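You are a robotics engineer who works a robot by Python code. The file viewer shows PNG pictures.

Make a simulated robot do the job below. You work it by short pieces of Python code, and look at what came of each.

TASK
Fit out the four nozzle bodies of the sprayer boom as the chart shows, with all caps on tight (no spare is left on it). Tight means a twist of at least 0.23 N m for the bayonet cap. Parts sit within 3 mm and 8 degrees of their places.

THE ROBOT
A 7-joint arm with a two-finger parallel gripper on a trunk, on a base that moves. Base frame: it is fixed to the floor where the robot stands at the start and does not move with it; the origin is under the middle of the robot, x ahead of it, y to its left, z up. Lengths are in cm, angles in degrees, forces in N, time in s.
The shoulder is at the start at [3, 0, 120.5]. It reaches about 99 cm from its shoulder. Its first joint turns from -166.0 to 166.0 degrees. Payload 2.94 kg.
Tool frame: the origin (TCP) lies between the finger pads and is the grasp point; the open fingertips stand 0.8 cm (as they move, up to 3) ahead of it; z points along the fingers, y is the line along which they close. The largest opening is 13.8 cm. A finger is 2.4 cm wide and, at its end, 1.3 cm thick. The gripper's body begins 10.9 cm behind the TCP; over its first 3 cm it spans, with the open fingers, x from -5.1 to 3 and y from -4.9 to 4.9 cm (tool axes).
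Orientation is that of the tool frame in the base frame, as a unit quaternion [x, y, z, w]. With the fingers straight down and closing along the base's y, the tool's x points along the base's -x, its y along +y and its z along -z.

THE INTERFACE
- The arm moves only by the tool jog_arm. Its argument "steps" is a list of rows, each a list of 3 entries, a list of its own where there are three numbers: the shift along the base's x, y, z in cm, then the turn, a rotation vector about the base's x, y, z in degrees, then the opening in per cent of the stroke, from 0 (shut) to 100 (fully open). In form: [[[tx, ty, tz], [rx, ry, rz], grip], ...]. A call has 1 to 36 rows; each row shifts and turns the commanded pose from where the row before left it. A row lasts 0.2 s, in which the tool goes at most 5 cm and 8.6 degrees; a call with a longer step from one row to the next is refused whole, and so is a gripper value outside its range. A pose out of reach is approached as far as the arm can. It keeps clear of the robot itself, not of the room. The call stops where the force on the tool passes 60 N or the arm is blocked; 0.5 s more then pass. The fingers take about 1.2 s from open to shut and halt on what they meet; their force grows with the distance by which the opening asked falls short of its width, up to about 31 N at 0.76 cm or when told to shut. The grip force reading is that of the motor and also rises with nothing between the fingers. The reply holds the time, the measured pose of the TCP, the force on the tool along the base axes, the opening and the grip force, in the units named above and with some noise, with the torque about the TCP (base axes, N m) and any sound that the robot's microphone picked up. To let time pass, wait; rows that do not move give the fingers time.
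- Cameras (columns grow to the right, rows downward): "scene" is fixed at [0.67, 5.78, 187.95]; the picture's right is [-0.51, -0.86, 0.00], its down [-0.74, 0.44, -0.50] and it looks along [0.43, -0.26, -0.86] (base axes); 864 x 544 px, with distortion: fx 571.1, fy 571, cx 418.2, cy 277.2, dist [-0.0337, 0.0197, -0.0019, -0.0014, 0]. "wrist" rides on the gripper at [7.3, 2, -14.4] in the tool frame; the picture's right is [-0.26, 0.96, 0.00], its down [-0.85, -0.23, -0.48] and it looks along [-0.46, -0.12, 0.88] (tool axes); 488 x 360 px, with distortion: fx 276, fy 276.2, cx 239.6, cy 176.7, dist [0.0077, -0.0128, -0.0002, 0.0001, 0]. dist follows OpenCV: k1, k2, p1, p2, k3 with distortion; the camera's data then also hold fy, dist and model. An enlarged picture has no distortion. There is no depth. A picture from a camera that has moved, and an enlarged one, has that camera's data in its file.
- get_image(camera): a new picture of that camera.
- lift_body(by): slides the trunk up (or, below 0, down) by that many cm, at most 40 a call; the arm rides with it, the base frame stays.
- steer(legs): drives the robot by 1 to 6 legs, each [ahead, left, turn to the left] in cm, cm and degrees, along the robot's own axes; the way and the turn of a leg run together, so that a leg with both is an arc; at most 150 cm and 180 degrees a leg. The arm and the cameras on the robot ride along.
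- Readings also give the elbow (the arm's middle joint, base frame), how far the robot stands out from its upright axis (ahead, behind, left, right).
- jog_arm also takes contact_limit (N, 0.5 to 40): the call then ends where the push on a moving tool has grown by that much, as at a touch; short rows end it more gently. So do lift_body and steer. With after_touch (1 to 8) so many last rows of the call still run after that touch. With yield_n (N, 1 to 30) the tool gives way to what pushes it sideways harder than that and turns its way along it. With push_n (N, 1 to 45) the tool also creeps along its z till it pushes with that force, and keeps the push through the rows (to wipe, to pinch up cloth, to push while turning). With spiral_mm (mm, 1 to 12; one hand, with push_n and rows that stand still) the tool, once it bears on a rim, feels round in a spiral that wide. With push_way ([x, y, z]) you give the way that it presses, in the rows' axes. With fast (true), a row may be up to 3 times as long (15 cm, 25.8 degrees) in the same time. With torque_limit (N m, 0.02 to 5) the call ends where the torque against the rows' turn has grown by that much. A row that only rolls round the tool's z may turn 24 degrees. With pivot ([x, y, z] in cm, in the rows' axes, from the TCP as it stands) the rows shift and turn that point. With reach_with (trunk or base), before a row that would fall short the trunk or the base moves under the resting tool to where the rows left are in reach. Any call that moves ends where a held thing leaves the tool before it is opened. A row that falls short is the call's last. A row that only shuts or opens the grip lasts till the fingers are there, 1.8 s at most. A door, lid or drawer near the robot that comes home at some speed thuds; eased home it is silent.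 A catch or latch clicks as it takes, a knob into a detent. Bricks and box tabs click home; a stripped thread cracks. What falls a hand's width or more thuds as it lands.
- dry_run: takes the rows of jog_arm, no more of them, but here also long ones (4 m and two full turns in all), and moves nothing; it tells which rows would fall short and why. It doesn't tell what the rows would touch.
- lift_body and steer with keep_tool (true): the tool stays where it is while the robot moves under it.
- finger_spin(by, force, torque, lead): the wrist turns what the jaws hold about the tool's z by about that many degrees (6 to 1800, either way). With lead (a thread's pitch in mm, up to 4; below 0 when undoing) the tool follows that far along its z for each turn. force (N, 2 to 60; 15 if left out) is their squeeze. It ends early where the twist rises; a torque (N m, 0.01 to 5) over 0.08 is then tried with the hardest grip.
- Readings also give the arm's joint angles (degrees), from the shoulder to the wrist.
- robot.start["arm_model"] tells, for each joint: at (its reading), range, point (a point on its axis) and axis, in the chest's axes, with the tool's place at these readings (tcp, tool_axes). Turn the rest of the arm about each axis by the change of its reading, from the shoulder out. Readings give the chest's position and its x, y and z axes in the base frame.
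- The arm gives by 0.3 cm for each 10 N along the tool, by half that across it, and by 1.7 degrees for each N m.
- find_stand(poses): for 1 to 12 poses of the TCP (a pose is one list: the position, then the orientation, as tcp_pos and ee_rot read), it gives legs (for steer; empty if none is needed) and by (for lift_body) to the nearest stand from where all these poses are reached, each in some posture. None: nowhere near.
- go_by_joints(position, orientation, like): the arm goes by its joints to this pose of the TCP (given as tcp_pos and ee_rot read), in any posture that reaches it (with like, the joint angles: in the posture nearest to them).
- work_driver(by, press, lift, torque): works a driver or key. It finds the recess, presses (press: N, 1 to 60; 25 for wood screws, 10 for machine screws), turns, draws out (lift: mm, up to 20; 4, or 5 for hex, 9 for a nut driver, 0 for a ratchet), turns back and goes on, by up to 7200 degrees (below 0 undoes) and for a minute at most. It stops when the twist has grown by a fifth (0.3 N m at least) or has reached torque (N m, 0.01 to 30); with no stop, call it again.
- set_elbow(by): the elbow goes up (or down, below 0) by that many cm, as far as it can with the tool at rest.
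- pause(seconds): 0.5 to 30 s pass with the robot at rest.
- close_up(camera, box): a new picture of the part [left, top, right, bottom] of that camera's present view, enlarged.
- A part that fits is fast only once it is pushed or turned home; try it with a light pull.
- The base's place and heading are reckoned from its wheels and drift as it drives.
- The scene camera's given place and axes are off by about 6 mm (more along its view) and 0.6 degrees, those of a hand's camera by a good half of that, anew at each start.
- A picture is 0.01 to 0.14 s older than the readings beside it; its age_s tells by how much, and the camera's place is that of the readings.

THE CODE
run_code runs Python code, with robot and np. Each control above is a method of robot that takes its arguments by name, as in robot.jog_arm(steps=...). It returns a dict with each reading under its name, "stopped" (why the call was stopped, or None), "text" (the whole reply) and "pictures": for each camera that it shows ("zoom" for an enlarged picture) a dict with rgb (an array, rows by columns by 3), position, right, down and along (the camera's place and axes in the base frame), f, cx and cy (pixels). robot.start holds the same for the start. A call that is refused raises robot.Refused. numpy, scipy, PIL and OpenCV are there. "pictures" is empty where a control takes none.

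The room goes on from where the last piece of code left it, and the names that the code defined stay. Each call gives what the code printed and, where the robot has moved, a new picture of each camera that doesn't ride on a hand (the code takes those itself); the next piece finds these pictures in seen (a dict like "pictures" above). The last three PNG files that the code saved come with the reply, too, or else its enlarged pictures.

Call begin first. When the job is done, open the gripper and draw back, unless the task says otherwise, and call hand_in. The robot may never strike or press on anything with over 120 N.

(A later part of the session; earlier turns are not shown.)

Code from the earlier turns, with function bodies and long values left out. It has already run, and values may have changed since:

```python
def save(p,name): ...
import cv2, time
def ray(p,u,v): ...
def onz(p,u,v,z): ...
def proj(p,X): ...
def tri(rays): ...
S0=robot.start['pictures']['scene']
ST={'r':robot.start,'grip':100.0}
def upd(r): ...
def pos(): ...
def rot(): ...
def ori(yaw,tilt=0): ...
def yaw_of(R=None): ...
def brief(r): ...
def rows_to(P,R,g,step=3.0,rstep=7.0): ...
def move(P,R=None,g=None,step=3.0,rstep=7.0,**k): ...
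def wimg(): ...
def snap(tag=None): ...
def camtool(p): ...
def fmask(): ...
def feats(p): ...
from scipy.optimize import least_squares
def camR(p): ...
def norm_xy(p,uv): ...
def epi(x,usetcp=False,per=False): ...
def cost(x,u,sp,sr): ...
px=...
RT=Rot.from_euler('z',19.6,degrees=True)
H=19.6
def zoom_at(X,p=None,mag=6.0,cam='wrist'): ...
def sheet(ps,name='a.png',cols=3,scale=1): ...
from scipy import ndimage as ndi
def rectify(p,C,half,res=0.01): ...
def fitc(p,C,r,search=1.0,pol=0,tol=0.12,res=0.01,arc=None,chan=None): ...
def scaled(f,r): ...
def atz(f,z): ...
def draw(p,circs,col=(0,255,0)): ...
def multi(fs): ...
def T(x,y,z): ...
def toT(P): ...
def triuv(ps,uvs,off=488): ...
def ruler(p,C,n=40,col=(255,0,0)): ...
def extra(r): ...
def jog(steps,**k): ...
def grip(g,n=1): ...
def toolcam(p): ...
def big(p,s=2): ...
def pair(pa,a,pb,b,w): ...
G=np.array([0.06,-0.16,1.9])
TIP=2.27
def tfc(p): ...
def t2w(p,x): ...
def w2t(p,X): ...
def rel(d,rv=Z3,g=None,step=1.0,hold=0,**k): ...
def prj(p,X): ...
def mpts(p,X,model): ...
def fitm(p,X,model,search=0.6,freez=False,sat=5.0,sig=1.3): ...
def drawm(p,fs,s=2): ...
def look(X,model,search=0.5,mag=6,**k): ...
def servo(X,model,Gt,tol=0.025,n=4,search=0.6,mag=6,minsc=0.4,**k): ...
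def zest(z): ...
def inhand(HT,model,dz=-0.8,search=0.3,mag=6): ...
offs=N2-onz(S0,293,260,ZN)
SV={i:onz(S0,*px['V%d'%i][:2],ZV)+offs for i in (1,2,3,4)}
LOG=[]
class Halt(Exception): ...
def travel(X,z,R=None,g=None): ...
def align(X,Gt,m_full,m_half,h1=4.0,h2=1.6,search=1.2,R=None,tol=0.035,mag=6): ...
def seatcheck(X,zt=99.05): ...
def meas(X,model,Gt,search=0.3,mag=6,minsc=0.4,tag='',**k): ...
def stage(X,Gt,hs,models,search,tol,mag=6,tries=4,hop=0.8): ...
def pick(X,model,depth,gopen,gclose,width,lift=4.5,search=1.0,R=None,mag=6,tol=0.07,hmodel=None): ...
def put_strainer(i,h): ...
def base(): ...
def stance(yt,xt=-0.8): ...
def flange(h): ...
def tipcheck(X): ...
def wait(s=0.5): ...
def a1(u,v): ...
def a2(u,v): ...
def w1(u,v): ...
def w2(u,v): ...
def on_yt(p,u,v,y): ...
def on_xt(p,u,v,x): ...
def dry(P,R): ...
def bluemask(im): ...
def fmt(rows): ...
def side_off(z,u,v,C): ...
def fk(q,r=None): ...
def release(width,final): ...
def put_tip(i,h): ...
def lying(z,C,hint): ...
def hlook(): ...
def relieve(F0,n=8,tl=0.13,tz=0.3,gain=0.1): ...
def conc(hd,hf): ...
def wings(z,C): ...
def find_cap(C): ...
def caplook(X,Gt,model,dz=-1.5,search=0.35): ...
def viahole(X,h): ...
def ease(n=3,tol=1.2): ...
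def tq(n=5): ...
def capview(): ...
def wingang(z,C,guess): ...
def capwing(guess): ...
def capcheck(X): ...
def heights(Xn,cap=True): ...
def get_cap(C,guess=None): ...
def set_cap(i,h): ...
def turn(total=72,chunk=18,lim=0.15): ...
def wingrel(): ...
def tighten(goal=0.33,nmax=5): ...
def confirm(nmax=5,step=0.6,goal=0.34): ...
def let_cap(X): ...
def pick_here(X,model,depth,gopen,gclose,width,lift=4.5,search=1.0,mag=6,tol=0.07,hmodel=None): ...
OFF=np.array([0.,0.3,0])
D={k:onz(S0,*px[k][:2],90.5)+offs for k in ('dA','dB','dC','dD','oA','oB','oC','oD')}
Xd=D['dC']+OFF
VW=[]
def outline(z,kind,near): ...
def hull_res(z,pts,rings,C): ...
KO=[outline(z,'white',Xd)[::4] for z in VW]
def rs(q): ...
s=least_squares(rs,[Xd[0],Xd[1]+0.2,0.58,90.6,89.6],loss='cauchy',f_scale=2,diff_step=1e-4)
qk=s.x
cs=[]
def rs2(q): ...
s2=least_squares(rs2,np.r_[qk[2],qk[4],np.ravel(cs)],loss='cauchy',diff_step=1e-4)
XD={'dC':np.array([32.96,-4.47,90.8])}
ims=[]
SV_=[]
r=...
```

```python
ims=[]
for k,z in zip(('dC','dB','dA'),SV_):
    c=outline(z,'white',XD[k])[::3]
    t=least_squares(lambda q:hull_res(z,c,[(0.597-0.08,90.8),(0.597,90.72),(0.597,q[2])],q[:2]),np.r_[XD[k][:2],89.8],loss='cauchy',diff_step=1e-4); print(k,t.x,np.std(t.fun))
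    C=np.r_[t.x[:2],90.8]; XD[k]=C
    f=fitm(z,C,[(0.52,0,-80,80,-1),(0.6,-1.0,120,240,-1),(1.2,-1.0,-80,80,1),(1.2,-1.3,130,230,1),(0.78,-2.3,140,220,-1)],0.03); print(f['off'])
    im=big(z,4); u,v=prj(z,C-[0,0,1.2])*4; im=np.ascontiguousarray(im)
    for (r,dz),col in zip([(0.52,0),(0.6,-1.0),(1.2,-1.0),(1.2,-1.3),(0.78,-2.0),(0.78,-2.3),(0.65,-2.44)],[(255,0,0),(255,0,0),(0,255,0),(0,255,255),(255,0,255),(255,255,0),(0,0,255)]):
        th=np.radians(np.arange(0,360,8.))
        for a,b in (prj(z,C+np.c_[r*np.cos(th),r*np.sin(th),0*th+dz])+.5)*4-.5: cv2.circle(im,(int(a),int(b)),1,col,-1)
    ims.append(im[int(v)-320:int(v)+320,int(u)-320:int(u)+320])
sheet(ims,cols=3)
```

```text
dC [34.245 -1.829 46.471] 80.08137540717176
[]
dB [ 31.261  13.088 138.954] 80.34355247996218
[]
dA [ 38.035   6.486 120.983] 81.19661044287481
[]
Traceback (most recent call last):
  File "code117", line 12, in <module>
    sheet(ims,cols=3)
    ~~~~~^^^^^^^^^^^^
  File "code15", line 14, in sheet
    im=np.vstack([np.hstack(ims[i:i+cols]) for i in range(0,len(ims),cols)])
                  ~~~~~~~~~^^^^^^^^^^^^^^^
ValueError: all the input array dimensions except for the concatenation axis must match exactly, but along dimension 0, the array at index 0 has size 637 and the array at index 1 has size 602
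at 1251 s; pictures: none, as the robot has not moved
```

```python
XD['dC']=np.array([32.96,-4.47,90.8])
for k in ('dA','dB','dD'): XD[k]=np.r_[D[k][:2]+(XD['dC']-D['dC'])[:2],90.8]
ims=[]
M0=[(0.6,-0.1,-70,70,-1),(0.6,-1.0,110,250,-1),(1.2,-1.0,-80,80,1),(1.2,-1.27,110,250,1)]
for k,z in zip(('dC','dB','dA'),SV_):
    f=fitm(z,XD[k],M0,0.8); print(k,f['C'],f['score'],f['off']); C=f['C']
    im=big(z,4); u,v=prj(z,C-[0,0,1.2])*4; im=np.ascontiguousarray(im)
    for (r,dz),col in zip([(0.52,0),(0.6,-1.0),(1.2,-1.0),(1.2,-1.3),(0.78,-2.0),(0.78,-2.3),(0.65,-2.44)],[(255,0,0),(255,0,0),(0,255,0),(0,255,255),(255,0,255),(255,255,0),(0,0,255)]):
        th=np.radians(np.arange(0,360,8.))
        for a,b in (prj(z,C+np.c_[r*np.cos(th),r*np.sin(th),0*th+dz])+.5)*4-.5: cv2.circle(im,(int(a),int(b)),1,col,-1)
    ims.append(im[int(v)-320:int(v)+320,int(u)-320:int(u)+320])
sheet(ims,cols=3)
```

```text
dC [33.19  -4.577 90.8  ] 0.8679008464914747 [(np.float64(0.008), 1.0), (np.float64(0.013), 1.0), (np.float64(-0.021), 0.47), (np.float64(-0.013), 1.0)]
dB [30.815  9.842 90.8  ] 0.8567039339581852 [(np.float64(0.002), 1.0), (np.float64(0.018), 1.0), (np.float64(-0.035), 0.25), (np.float64(-0.015), 1.0)]
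dA [41.741 13.824 90.8  ] 0.8568810888706261 [(np.float64(0.002), 1.0), (np.float64(0.018), 1.0), (np.float64(-0.028), 0.28), (np.float64(-0.012), 1.0)]
at 1251 s; pictures: a.png
```

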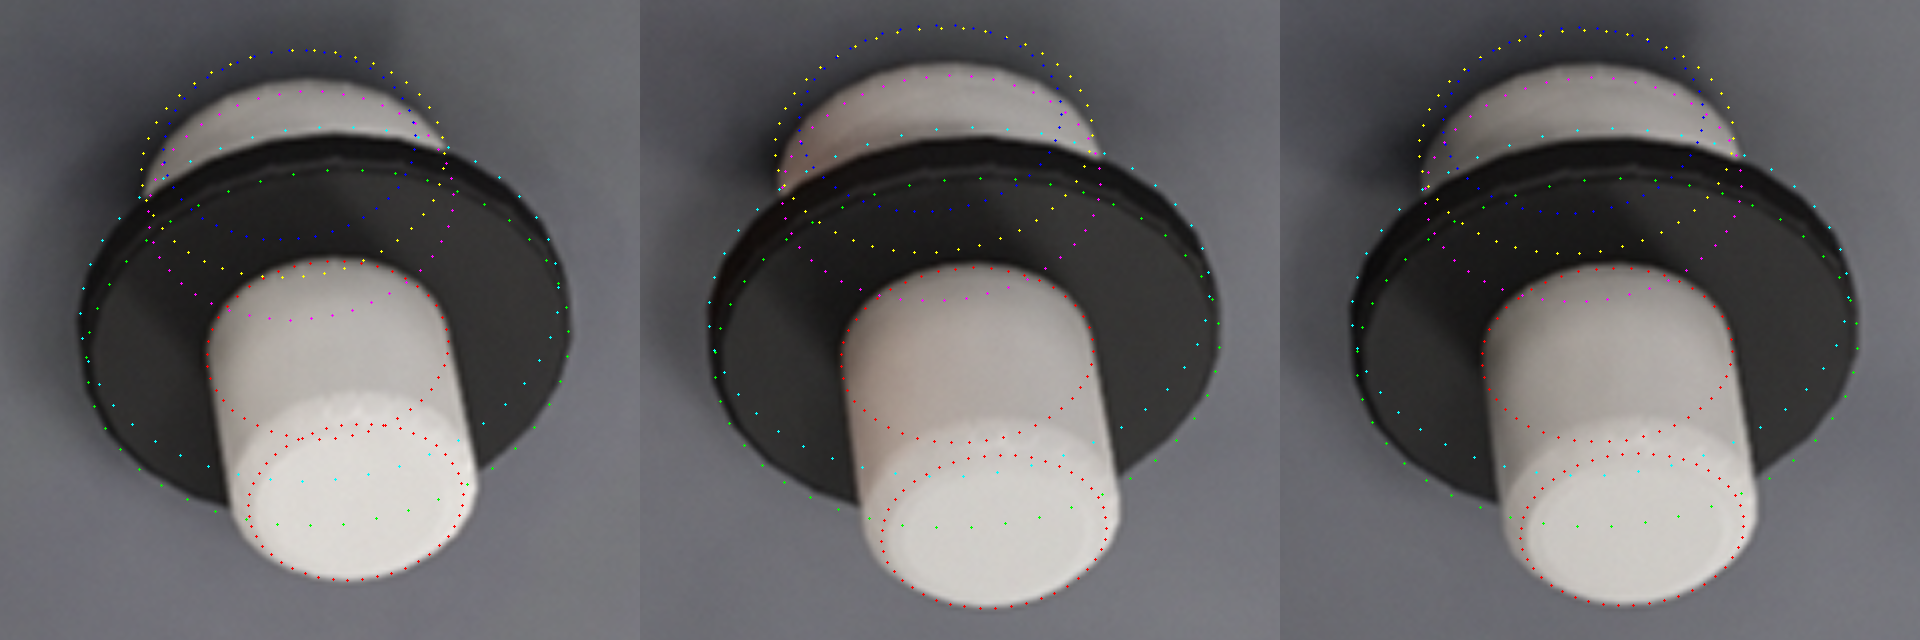

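```python
M_DIA=[(0.6,-0.1,-70,70,-1),(0.61,-1.0,110,250,-1),(1.2,-1.02,30,85,1),(1.2,-1.02,-85,-30,1),(1.205,-1.24,110,250,1)]
fs=[];ims=[]
for z in VW+SV_[:1]:
    f=fitm(z,[32.96,-4.47,90.8],M_DIA,0.5); f2=fitm(z,f['C'],M_DIA,0.03,freez=True); fs.append(f)
    print(f['C'],'%.2f'%f['score'],[o[0] and float(o[0]) for o in f['off']],'free',f2['C'],'tool z',tfc(z)[0][2].round(2),z['tcp'][2]); ims.append(drawm(z,f,1))
Y,e=tri([(f['cam'],(f['C']-f['cam'])/np.linalg.norm(f['C']-f['cam'])) for f in fs]); print(Y,np.round(e,2))
sheet(ims[:6],cols=3)
```

```text
[33.025 -4.485 90.8  ] 0.94 [0.004, np.float64(0.0), 0.007, 0.009, 0.028] free [32.919 -4.5   91.102] tool z 99.11 99.05
[32.979 -4.543 90.8  ] 0.96 [0.008, np.float64(0.0), 0.004, 0.006, 0.019] free [32.841 -4.574 91.023] tool z 99.04 98.99
[32.932 -4.433 90.8  ] 0.86 [-0.004, -0.002, 0.013, 0.018, 0.032] free [32.888 -4.417 91.15 ] tool z 99.04 99.05
[33.089 -4.566 90.8  ] 0.90 [0.007, 0.002, 0.006, 0.014, 0.028] free [32.953 -4.505 91.116] tool z 98.95 98.91
[32.952 -4.549 90.8  ] 0.89 [np.float64(0.0), -0.007, 0.001, -0.009, 0.011] free [32.931 -4.578 90.892] tool z 98.71 98.9
[32.943 -4.435 90.8  ] 0.96 [0.003, -0.002, np.float64(-0.0), 0.005, 0.021] free [32.863 -4.446 90.973] tool z 95.65 95.63
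[33.189 -4.581 90.8  ] 0.97 [0.01, 0.003, -0.007, np.float64(0.0), 0.003] free [33.142 -4.698 90.927] tool z 99.78 99.69
[33.038 -4.503 90.739] [0.02 0.03 0.12 0.1  0.07 0.1  0.17]
at 1251 s; pictures: a.png
```

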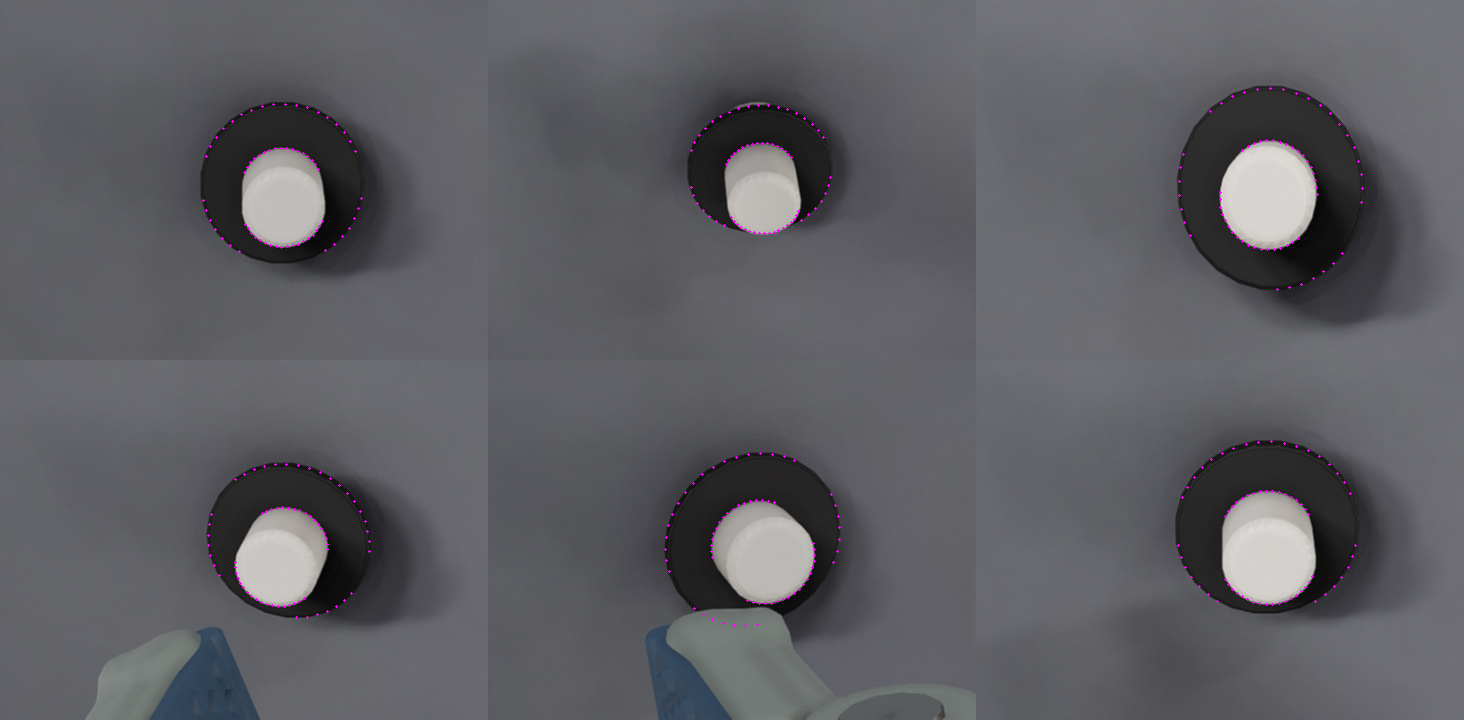

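```python
ZD=90.7
M_DIA=[(0.6,-0.1,-70,70,-1),(0.61,-1.0,110,250,-1),(1.21,-1.02,30,85,1),(1.21,-1.02,-85,-30,1),(1.225,-1.24,110,250,1)]
M_DIAh=[(0.6,-0.1,-50,50,0),(0.61,-1.0,130,230,-1),(1.225,-1.24,150,215,0)]
def pick2(X,model,hmodel,depth,gopen,gclose,width,lift=4.5,search=1.0,R=None,mag=6,tol=0.07,last=None):
    X=np.array(X,float); LOG.clear()
    travel(X,X[2]+TIP+2.0,R,g=gopen)
    Gp=np.r_[G[:2],TIP]
    X,z,f=stage(X,Gp,[2.0,0.6,-depth],[model,model,last or model],search,tol,mag)
    h0=w2t(z,t2w(z,Gp)+f['d'])
    grip((width+0.5)/13.8*100); grip(gclose); r=wait(); print('  gripped',brief(r))
    if abs(r['opening']-width)>0.25: raise Halt('width')
    rel([0,0,1.0],step=0.25); r=rel([0,0,lift-1.0],step=0.7); wait()
    z,f,h=inhand(h0,hmodel,mag=mag); LOG.append(drawm(z,f,1)); print('  before',h0,'in hand',h,'sc %.2f'%f['score'],f['off'],'open',r['opening'])
    return h
try:
    h=pick2([33.0,-4.5,ZD],M_DIA,M_DIAh,0.6,20,4,1.2)
finally: sheet(LOG,cols=3,scale=1.3)
```

```text
h2.0 X [33.16 -4.61 90.7 ] sc 0.97 d [ 0.009  0.07  -2.267]
   h0.6 X [33.022 -4.383 90.7  ] sc 0.96 d [-0.017 -0.015 -0.47 ]
   h-0.6 X [33.079 -4.504 90.7  ] sc 0.95 d [0.016 0.096 0.748]
   again X [33.086 -4.457 90.7  ] sc 0.97 d [ 0.007 -0.018  0.488]
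  gripped t 1265.0 pos [32.99 -4.41 92.38] ypr [19.92  0.36  0.05] F [0.2, 0.0, -0.2] T [-0.04, -0.01, -0.04] open 1.18 gf 17.8 stop None
  before [ 0.062 -0.177  1.782] in hand [ 0.015 -0.193  1.782] sc 0.79 [(np.float64(0.021), 0.28), (np.float64(0.001), 0.76), (np.float64(0.013), 0.71)] open 1.18
at 1268 s; pictures: scene, a.png
```

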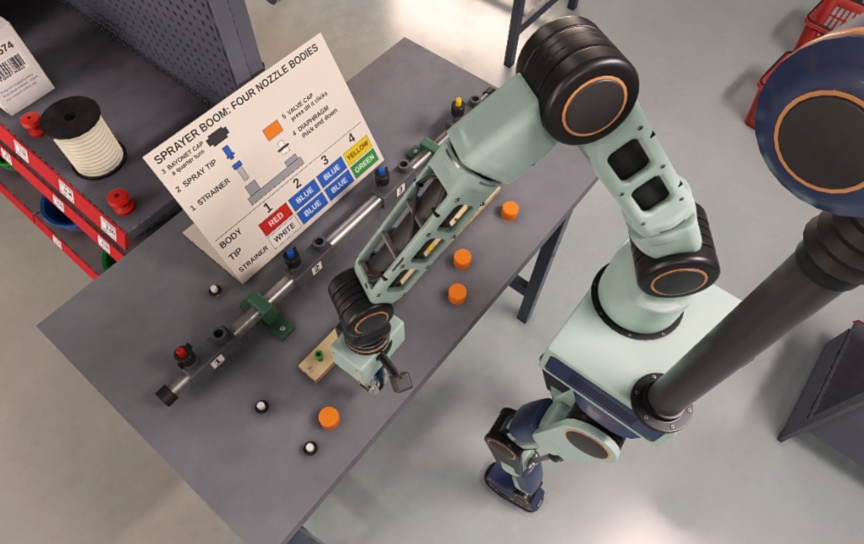

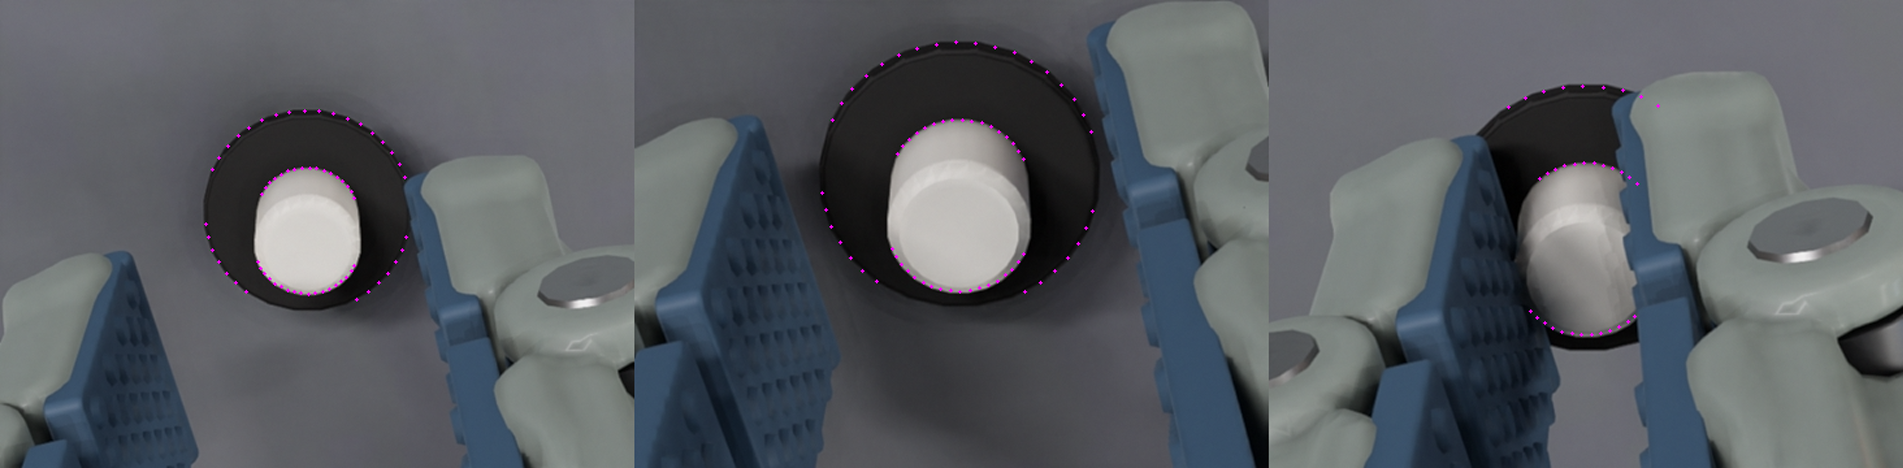

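```python
M_KT=[(0.6,-0.1,-5,60,-1)]; M_DS=[(1.225,-1.24,150,195,0),(1.21,-1.02,-5,20,0),(0.61,-1.0,165,235,-1)]
M_KT2=[(0.6,-0.1,-60,5,-1)]
def dia_in_hand(h,show=True):
    p=wimg(); z=zoom_at(t2w(p,h+[0,0,0.8]),p,6); X0=t2w(z,h); out=[]
    fd=fitm(z,X0,M_DSh,0.15); ft=fitm(z,fd['C'],M_KTh,0.1)
    hd=w2t(z,fd['C']); ht=w2t(z,ft['C'])
    print('  disc',hd,'%.2f'%fd['score'],fd['off'],'top',ht,'%.2f'%ft['score'])
    LOG.append(drawm(z,[fd,ft],1)); return hd,ht,z
M_DSh=[(1.225,-1.24,152,200,0),(1.21,-1.02,-18,10,0),(0.61,-1.0,120,195,-1)]
M_KTh=[(0.6,-0.1,-20,75,-1)]
LOG.clear(); hd,ht,z=dia_in_hand(h); sheet(LOG,cols=1,scale=2.5)
```

```text
disc [ 0.022 -0.189  1.782] 0.70 [(np.float64(0.008), 0.75), (np.float64(0.002), 0.86), (np.float64(-0.004), 0.58)] top [-0.013 -0.183  1.781] 0.75
at 1268 s; pictures: a.png
```

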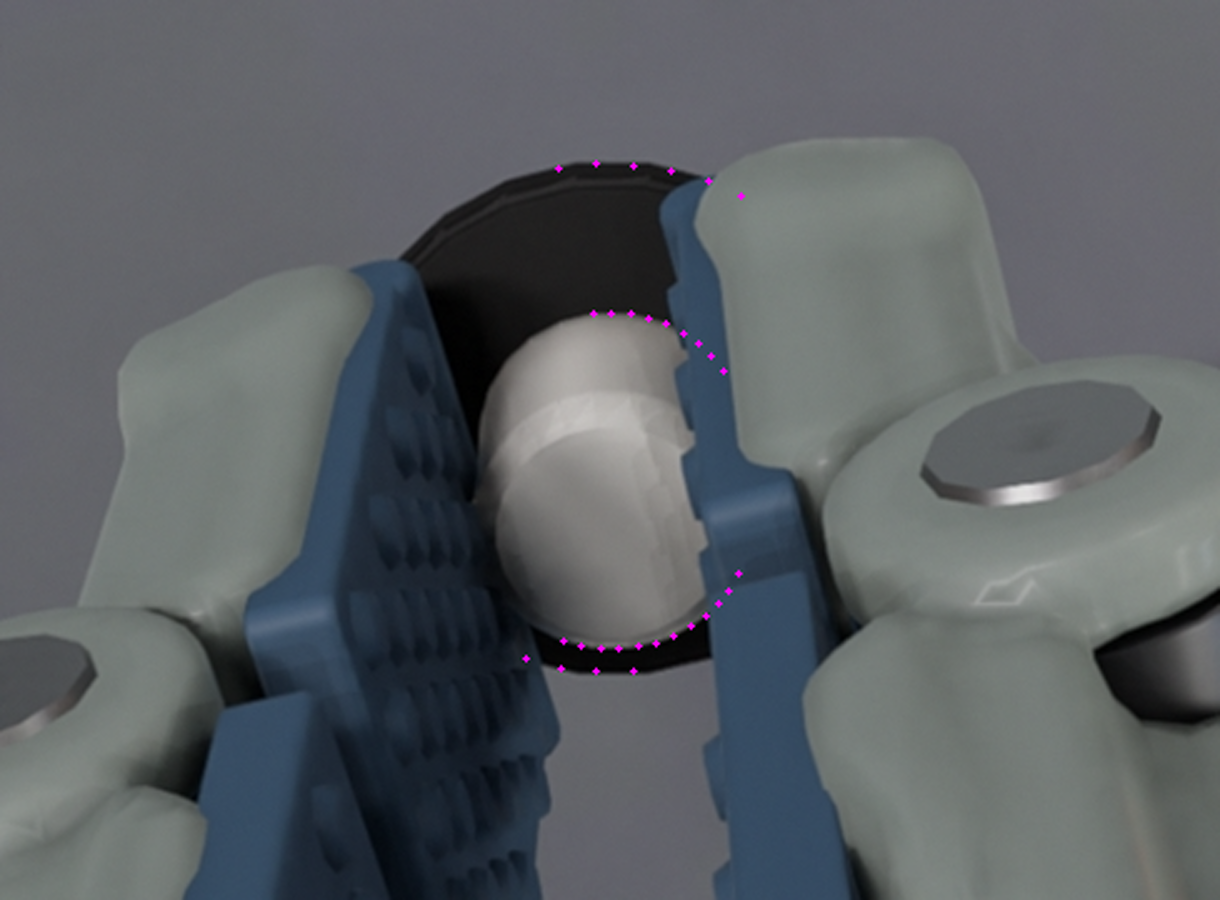

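```python
M_DSh=[(1.225,-1.24,162,220,0),(1.21,-1.02,-8,20,0),(0.61,-1.0,160,240,-1)]
M_KTh=[(0.6,-0.1,-45,45,-1)]
LOG.clear(); hd,ht,z=dia_in_hand(h)
Gt=hd+[0,0,2.2]; X=SV[4]+OFF
travel(X,X[2]+Gt[2]+5.0)
X,z,f=meas(X,[(0.812,0,70,290,1)],Gt,1.2,5); LOG.append(drawm(z,f,1)); d=f['d']
rel([d[0],d[1],d[2]+2.5],step=0.5,contact_limit=4)
X,z,f=meas(X,[(0.812,0,115,245,1)],Gt,0.3,6); LOG.append(drawm(z,f,1)); d=f['d']
sheet(LOG,cols=3,scale=1.3)
```

```text
disc [ 0.018 -0.179  1.782] 0.99 [(np.float64(0.007), 1.0), (np.float64(0.004), 1.0), (np.float64(-0.003), 1.0)] top [-0.013 -0.183  1.781] 0.95
    X [ 78.525 -56.779  96.72 ] sc 1.00 d [-0.381 -0.046 -4.951]
    X [ 78.462 -56.722  96.72 ] sc 1.00 d [-0.014 -0.045 -2.558]
at 1279 s; pictures: scene, a.png
```

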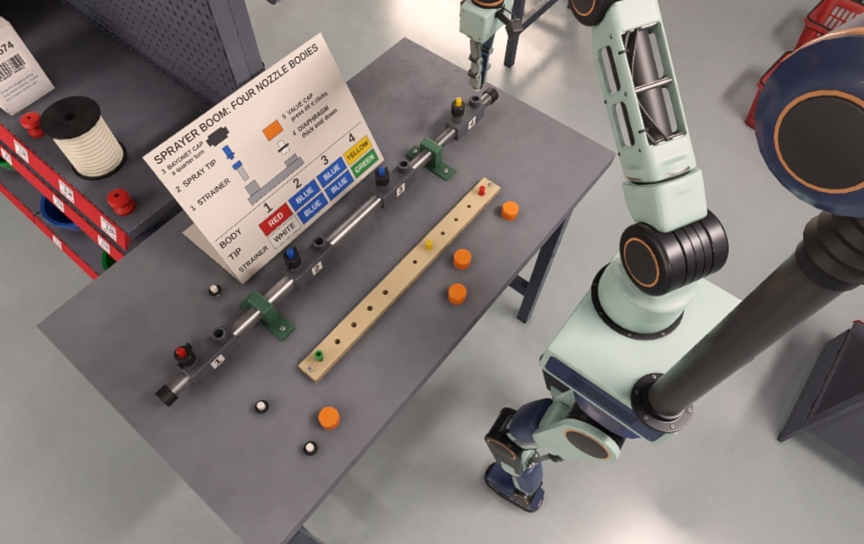

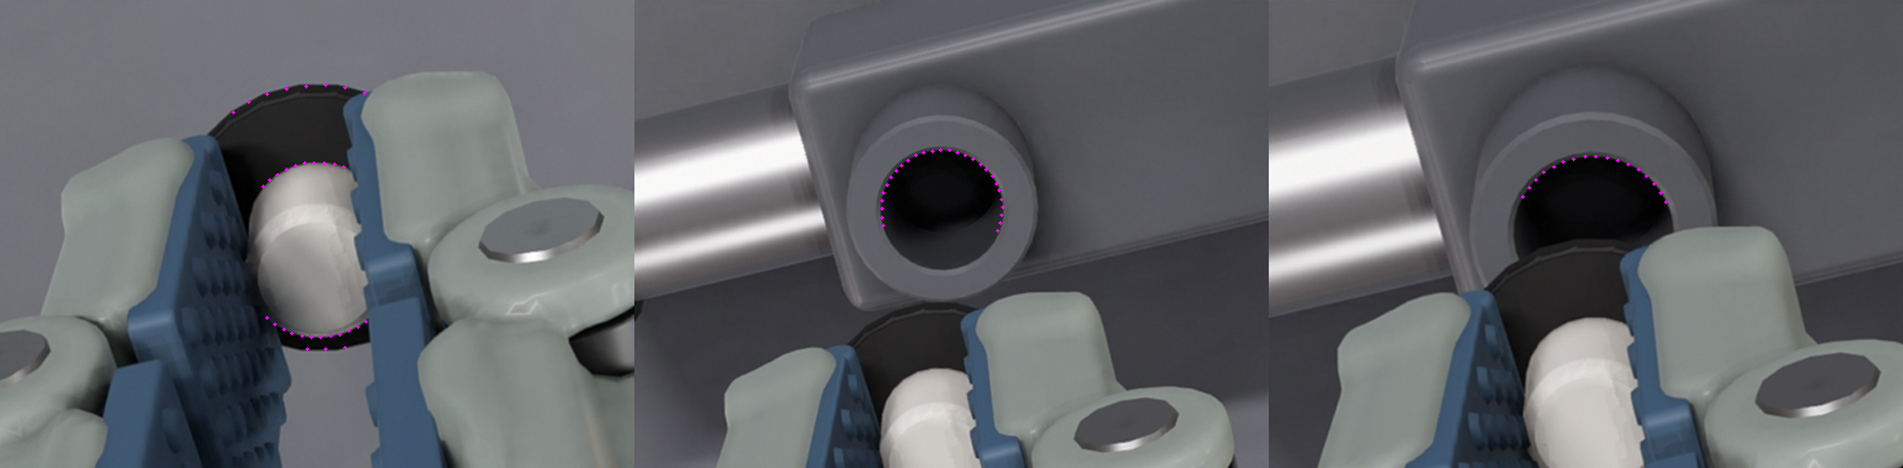

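```python
fo=fitm(z,f['C'],[(0.812,0,115,245,1),(1.28,-0.02,120,240,0)],0.02); print(fo['off'])
LOG.clear()
M_Vl=[(0.812,0,145,215,1),(1.28,-0.02,130,230,0)]
rel([d[0],d[1],d[2]+1.2],step=0.4,contact_limit=4)
X,z,f=meas(X,[(0.812,0,135,230,1),(1.28,-0.02,125,235,0)],Gt,0.3,6); LOG.append(drawm(z,f,1)); d=f['d']
rel([d[0]*0.8,d[1]*0.8,d[2]+0.4],step=0.2,contact_limit=3)
X,z,f=meas(X,M_Vl,Gt,0.2,6); LOG.append(drawm(z,f,1)); d=f['d']; print(f['off'],ST['r']['mean force'])
sheet(LOG,cols=2,scale=1.6)
```

```text
[(np.float64(0.005), 1.0), (np.float64(-0.007), 1.0)]
    X [ 78.445 -56.702  96.72 ] sc 0.82 d [ 0.051  0.108 -1.189]
    X [ 78.495 -56.7    96.72 ] sc 0.79 d [ 0.006  0.001 -0.468]
[(np.float64(0.008), 0.94), (np.float64(-0.005), 0.96)] [-0.02, -0.17, 0.06]
at 1282 s; pictures: scene, a.png
```

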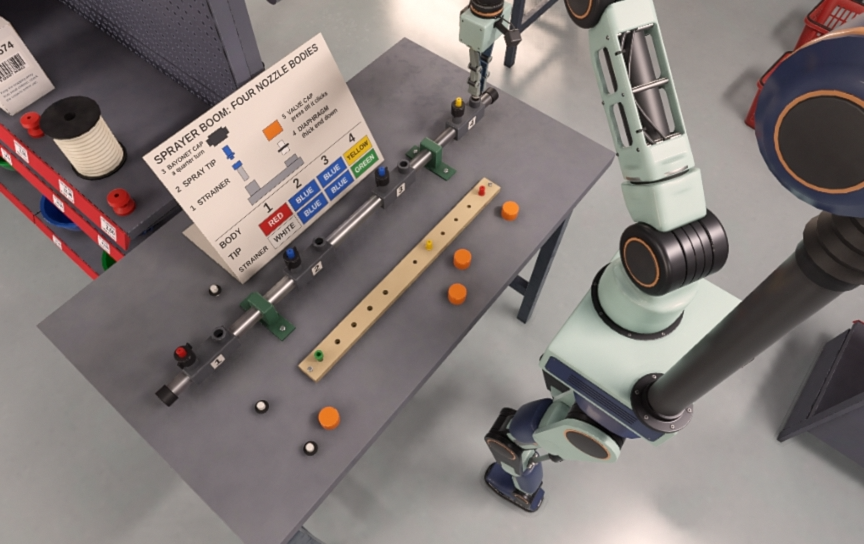

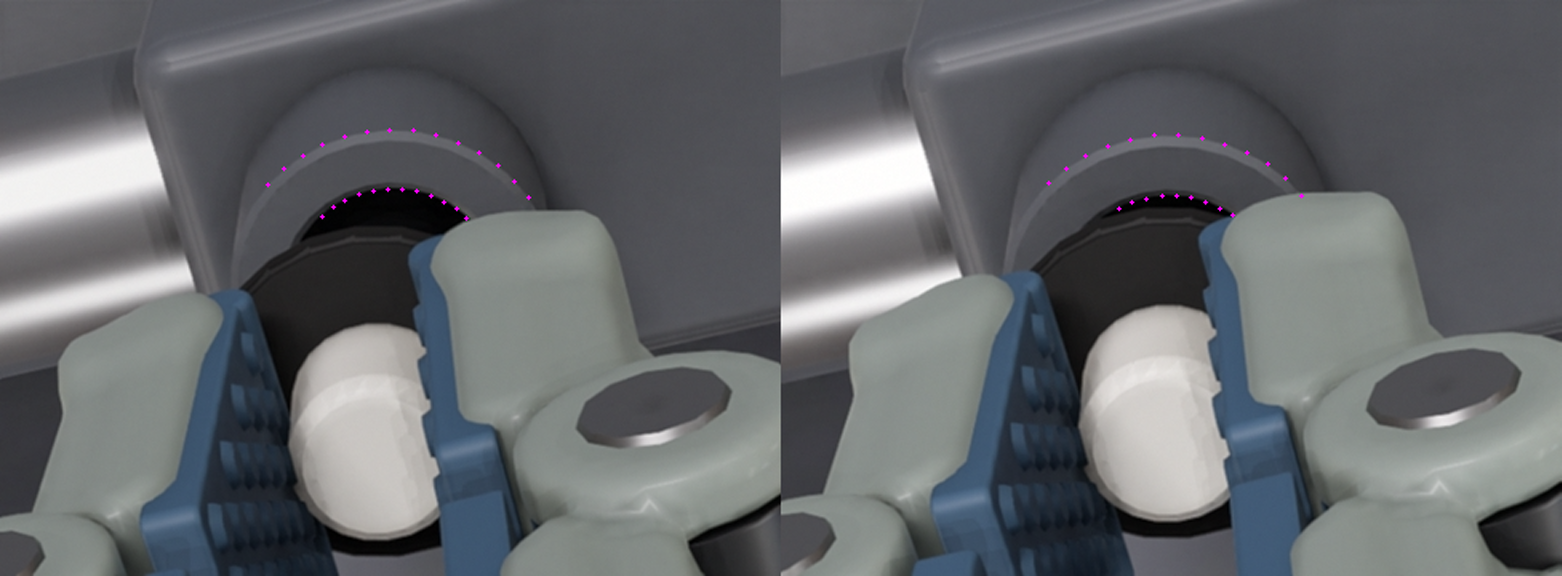

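```python
LOG.clear()
r=rel([0,0,-1.0],step=0.07,contact_limit=2.5); p=snap(); print('top %.2f'%(zest(p)-hd[2]),ST['r']['mean force'])
hd2,ht2,z=dia_in_hand(hd)
M_Vo=[(1.28,-0.02,150,215,0)]
f=fitm(z,X,M_Vo,0.15); print(f['C']-t2w(z,hd2+[0,0,1.75]),f['score'])
if not r['stopped']:
    r=rel([0,0,-0.8],step=0.05,contact_limit=2.5); p=snap(); print('top %.2f'%(zest(p)-hd[2]),ST['r']['mean force'])
    hd2,ht2,z=dia_in_hand(hd)
sheet(LOG,cols=2,scale=1.6)
```

```text
NOTE: ["stopped in row 15: the force on the tool changed by as much as was asked; the commanded pose now lies on the row's line, as far along as the tool got"]
top 98.41 [-0.01, 0.09, -0.14]
  disc [ 0.014 -0.177  1.782] 0.94 [(np.float64(0.009), 0.93), (np.float64(0.007), 1.0), (np.float64(-0.002), 1.0)] top [-0.016 -0.184  1.782] 1.00
[ 0.002 -0.02   0.022] 0.8804248048862227
at 1286 s; pictures: scene, a.png
```

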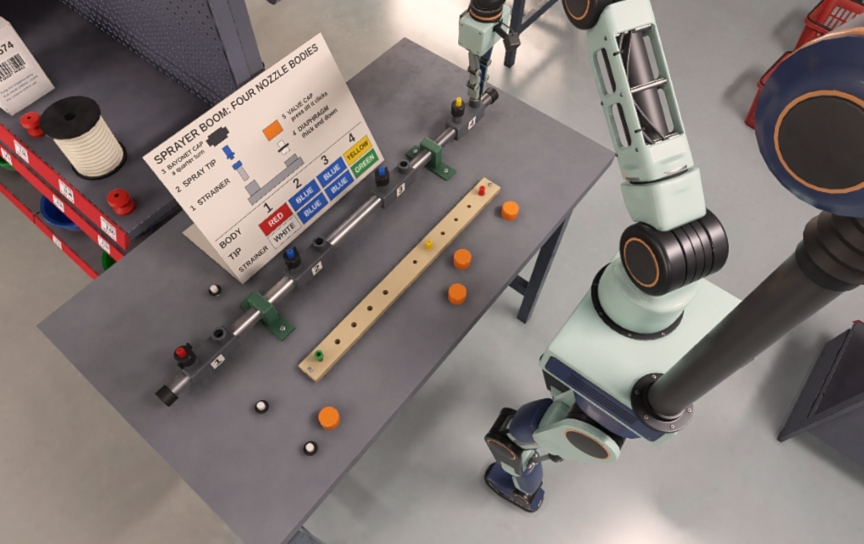

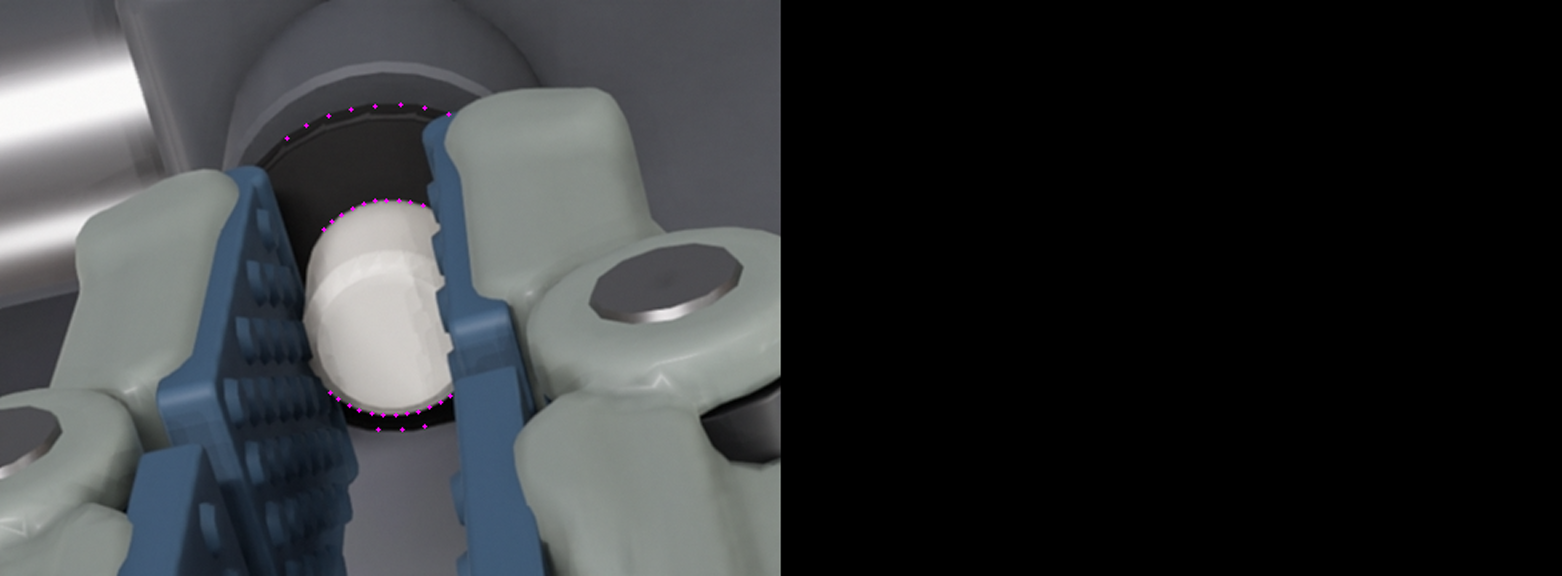

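```python
LOG.clear()
r=rel([0,0,-0.75],step=0.05,contact_limit=3); p=snap(); print('top %.2f'%(zest(p)-hd[2]),ST['r']['mean force'])
hd2,ht2,z=dia_in_hand(hd)
f=fitm(z,X,[(1.28,-1.12,150,215,0)],0.15); print(f['C']-t2w(z,hd2+[0,0,1.24]),f['score']); LOG.append(drawm(z,f,1))
sheet(LOG,cols=2,scale=1.6)
```

```text
top 97.72 [0.22, -0.3, -0.2]
  disc [ 0.012 -0.177  1.782] 0.98 [(np.float64(0.008), 1.0), (np.float64(0.008), 1.0), (np.float64(-0.003), 1.0)] top [-0.016 -0.184  1.782] 1.00
[-0.186 -0.096  0.275] 0
at 1290 s; pictures: scene, a.png
```

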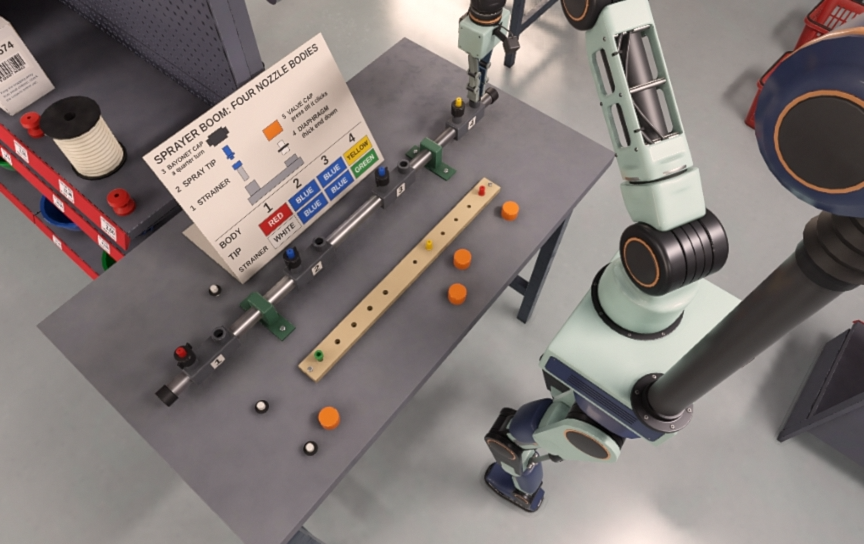

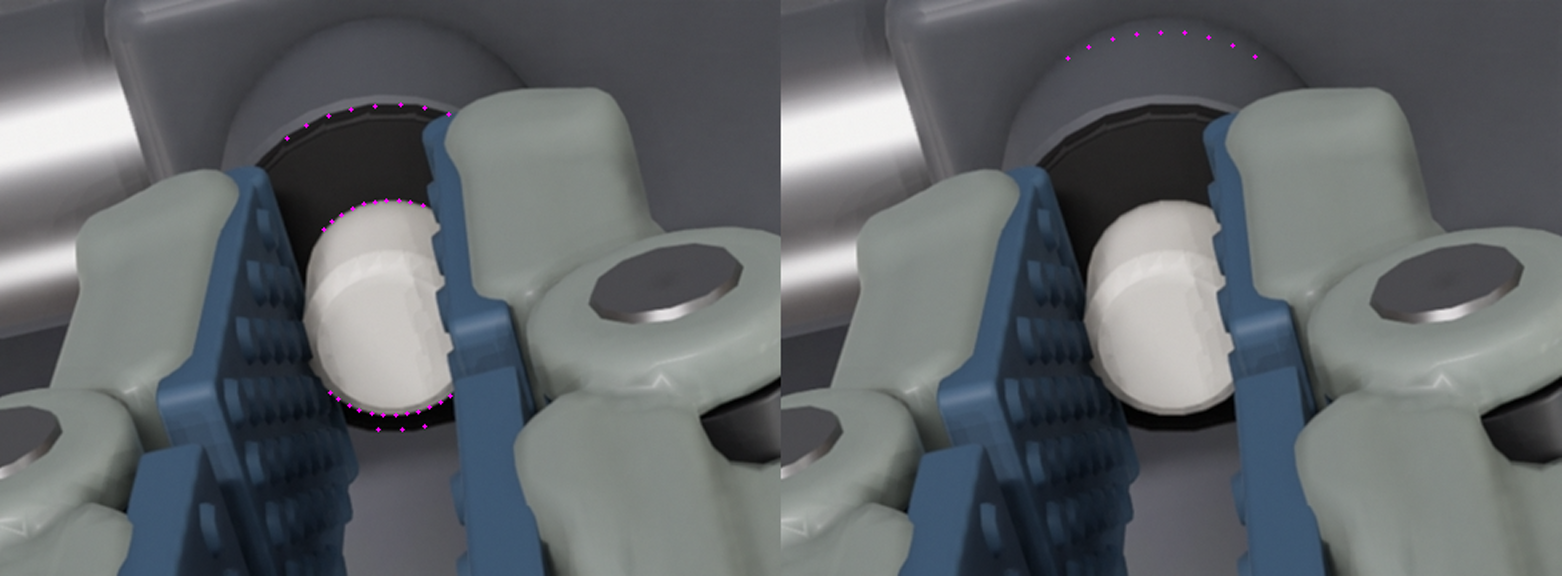

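```python
LOG.clear()
for k in range(3):
    r=rel([0,0,-0.1],step=0.03,contact_limit=2.5); wait(1); Fm=ST['r']['mean force']; p=snap(); print('top %.2f'%(zest(p)-hd[2]),Fm)
    if r['stopped'] or Fm[2]>0.8: break
hd2,ht2,z=dia_in_hand(hd)
sheet(LOG,cols=1,scale=1.6)
```

```text
NOTE: ["stopped in row 4: the force on the tool changed by as much as was asked; the commanded pose now lies on the row's line, as far along as the tool got"]
top 97.71 [0.73, -0.37, 0.33]
  disc [ 0.012 -0.178  1.782] 0.97 [(np.float64(0.007), 1.0), (np.float64(0.009), 1.0), (np.float64(-0.003), 1.0)] top [-0.015 -0.185  1.782] 1.00
at 1293 s; pictures: scene, a.png
```

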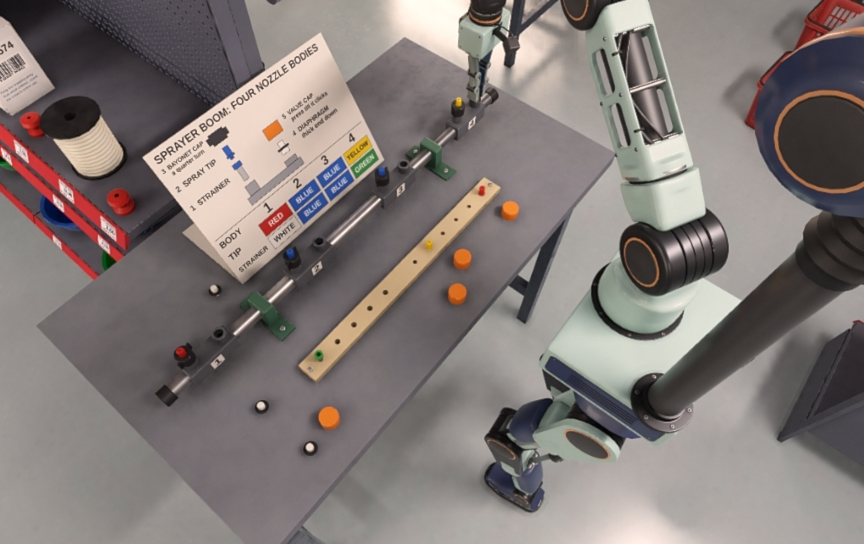

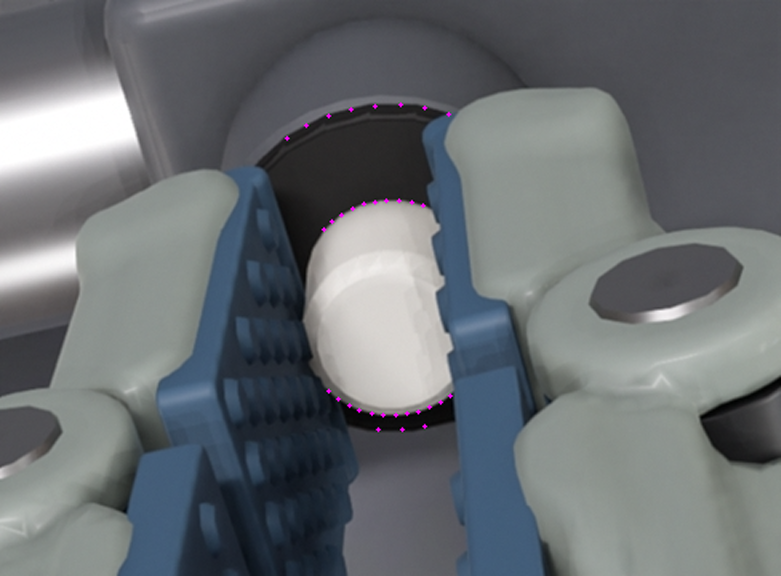

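```python
M_DIAon=[(0.6,-0.1,-70,70,-1),(0.61,-1.0,110,250,-1),(1.21,-1.02,30,85,1),(1.21,-1.02,-85,-30,1),(1.225,-1.24,110,250,1)]
def diacheck(X):
    p=snap(); z=zoom_at([X[0],X[1],97.3],p,6); f=fitm(z,[X[0],X[1],97.9],M_DIAon,0.5); print('  diaphragm',f['C'],'sc %.2f'%f['score'],[o[0] and float(o[0]) for o in f['off']])
    z['rgb']=np.clip(255*(z['rgb']/255.)**0.7,0,255).astype(np.uint8); return z['rgb']
LOG.clear(); release(1.18,22); LOG.append(diacheck(X)); rel([0,0,3],step=0.7); LOG.append(diacheck(X))
rel(RT.apply([-12,0,1.5]),step=2); LOG.append(diacheck(X))
sheet(LOG,cols=3,scale=1.3)
```

```text
release [(1.23, 0.1, 0.38), (1.52, 0.1, 0.17), (1.87, 0.1, 0.15), (3.05, 0.0, 0.03)]
  diaphragm [ 78.459 -56.605  97.9  ] sc 0.97 [0.003, -0.001, -0.008, -0.011, 0.004]
  diaphragm [ 78.433 -56.611  97.9  ] sc 0.98 [0.003, -0.002, -0.004, -0.006, 0.003]
  diaphragm [ 78.392 -56.626  97.9  ] sc 0.99 [0.009, 0.004, -0.01, -0.016, np.float64(-0.0)]
at 1302 s; pictures: scene, a.png
```

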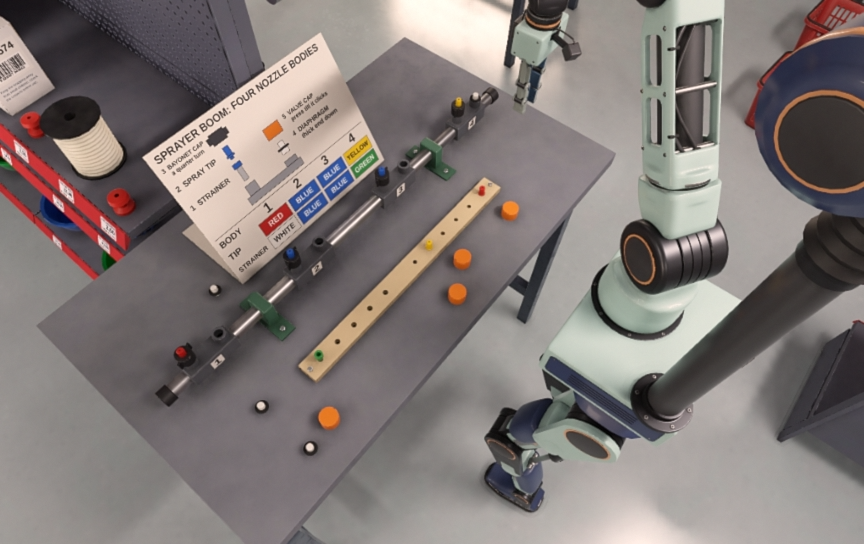

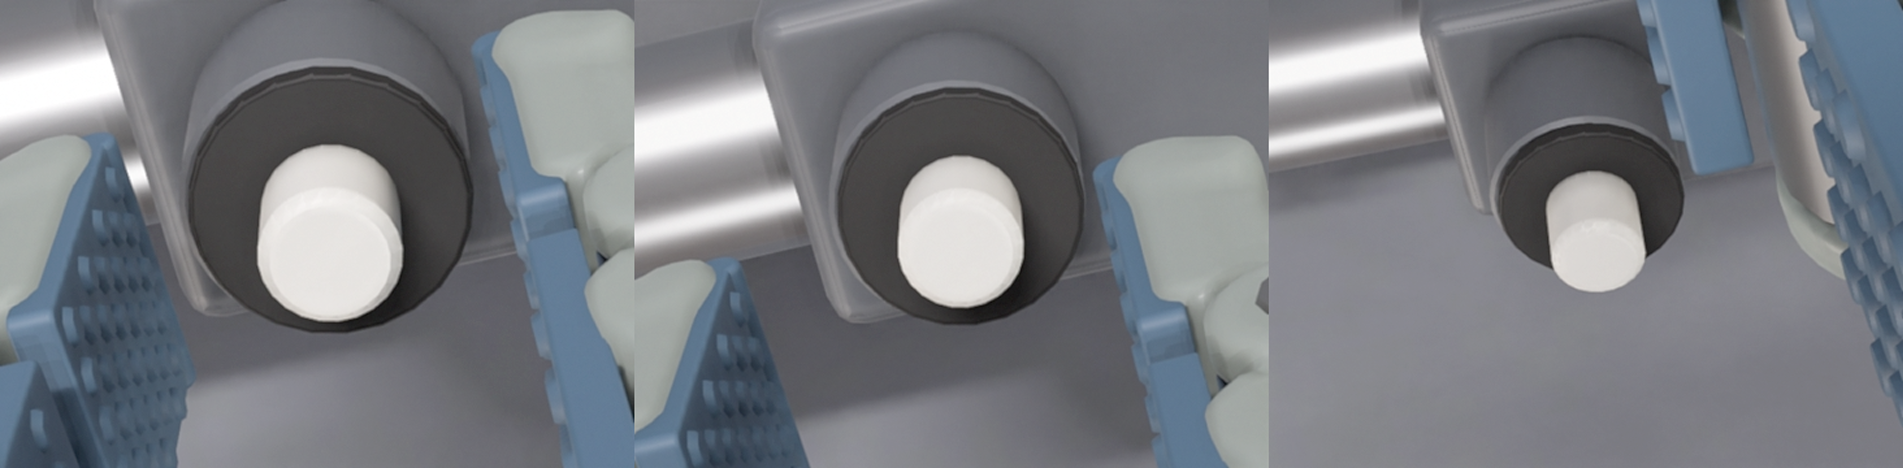

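```python
def put_dia(i,h):
    hd,ht,z=dia_in_hand(h); LOG.pop()
    if np.linalg.norm(hd-ht)>0.08: raise Halt('tilted')
    Gt=hd+[0,0,2.2]; X=SV[i]+OFF
    travel(X,X[2]+Gt[2]+5.0)
    X,z,f=meas(X,[(0.812,0,70,290,1)],Gt,1.2,5); LOG.append(drawm(z,f,1)); d=f['d']
    for hh,m,k in ((2.5,[(0.812,0,115,245,1)],1),(1.2,[(0.812,0,135,230,1),(1.28,-0.02,125,235,0)],1),(0.45,M_Vl,0.8)):
        r=rel([d[0]*k,d[1]*k,d[2]+hh],step=0.4 if hh>1 else 0.2,contact_limit=4)
        if r['stopped']: raise Halt('met')
        X,z,f=meas(X,m,Gt,0.3,6); d=f['d']
    for t in range(4):
        if np.hypot(*d[:2])<0.06: break
        rel([0.8*d[0],0.8*d[1],0.6],step=0.3); rel([0,0,-0.6+np.clip(d[2]+0.45,-0.2,0.2)*0.5],step=0.3)
        X,z,f=meas(X,M_Vl,Gt,0.3,6,tag='again'); d=f['d']
    LOG.append(drawm(z,f,1))
    r=rel([d[0]*0.5,d[1]*0.5,d[2]-0.55],step=0.07,contact_limit=4); p=snap(); top=zest(p)-hd[2]; print('  top %.2f'%top,ST['r']['mean force'])
    if top>98.65: raise Halt('not in')
    r=rel([0,0,97.62-top],step=0.05,contact_limit=3); p=snap(); top=zest(p)-hd[2]; print('  top %.2f'%top,ST['r']['mean force'])
    hd2,ht2,z=dia_in_hand(hd)
    if top>98.1 or np.linalg.norm(hd2-hd)>0.06: raise Halt('not seated')
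    if np.hypot(*ST['r']['mean force'][:2])>1.5: ease()
    release(1.18,22); rel([0,0,3],step=0.7); LOG.append(diacheck(X))
    return X
VX={4:X.copy()}
try:
    h=pick2([30.7,9.95,ZD],M_DIA,M_DIAh,0.6,20,4,1.2)
    VX[3]=put_dia(3,h)
finally: sheet(LOG,cols=4)
```

```text
h2.0 X [30.632  9.912 90.7  ] sc 0.92 d [ 0.067  0.355 -1.753]
   h0.6 X [30.671 10.019 90.7  ] sc 0.98 d [-0.052  0.005 -0.581]
   h-0.6 X [30.537  9.974 90.7  ] sc 0.98 d [-0.007 -0.004  0.506]
  gripped t 1316.7 pos [30.59 10.15 92.46] ypr [19.34 -0.02 -0.11] F [-0.8, -0.2, -0.1] T [-0.02, -0.02, 0.0] open 1.21 gf 17.7 stop None
  before [ 0.069 -0.161  1.764] in hand [ 0.065 -0.181  1.764] sc 0.82 [(np.float64(0.015), 0.52), (np.float64(0.001), 0.76), (np.float64(0.008), 0.82)] open 1.21
  disc [ 0.067 -0.17   1.764] 1.00 [(np.float64(0.003), 1.0), (np.float64(-0.0), 1.0), (np.float64(-0.003), 1.0)] top [ 0.041 -0.175  1.764] 0.94
    X [ 70.655 -33.032  96.72 ] sc 1.00 d [-0.22  -0.091 -4.969]
    X [ 70.576 -33.017  96.72 ] sc 1.00 d [ 0.056 -0.011 -2.62 ]
    X [ 70.622 -32.957  96.72 ] sc 0.80 d [ 0.076 -0.015 -1.215]
    X [ 70.48  -33.006  96.72 ] sc 0.80 d [-0.031 -0.04  -0.494]
  top 98.24 [0.72, 0.33, -0.17]
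  top 97.71 [0.35, 0.11, 0.41]
  disc [ 0.075 -0.167  1.764] 1.00 [(np.float64(0.004), 1.0), (np.float64(-0.004), 1.0), (np.float64(-0.004), 1.0)] top [ 0.042 -0.175  1.763] 0.99
  release [(1.21, 0.1, 0.18), (1.46, 0.2, -0.14), (1.83, 0.1, 0.36), (2.99, 0.0, 0.09)]
  diaphragm [ 70.629 -32.994  97.9  ] sc 0.99 [-0.001, -0.002, -0.012, -0.012, -0.002]
at 1347 s; pictures: scene, a.png
```

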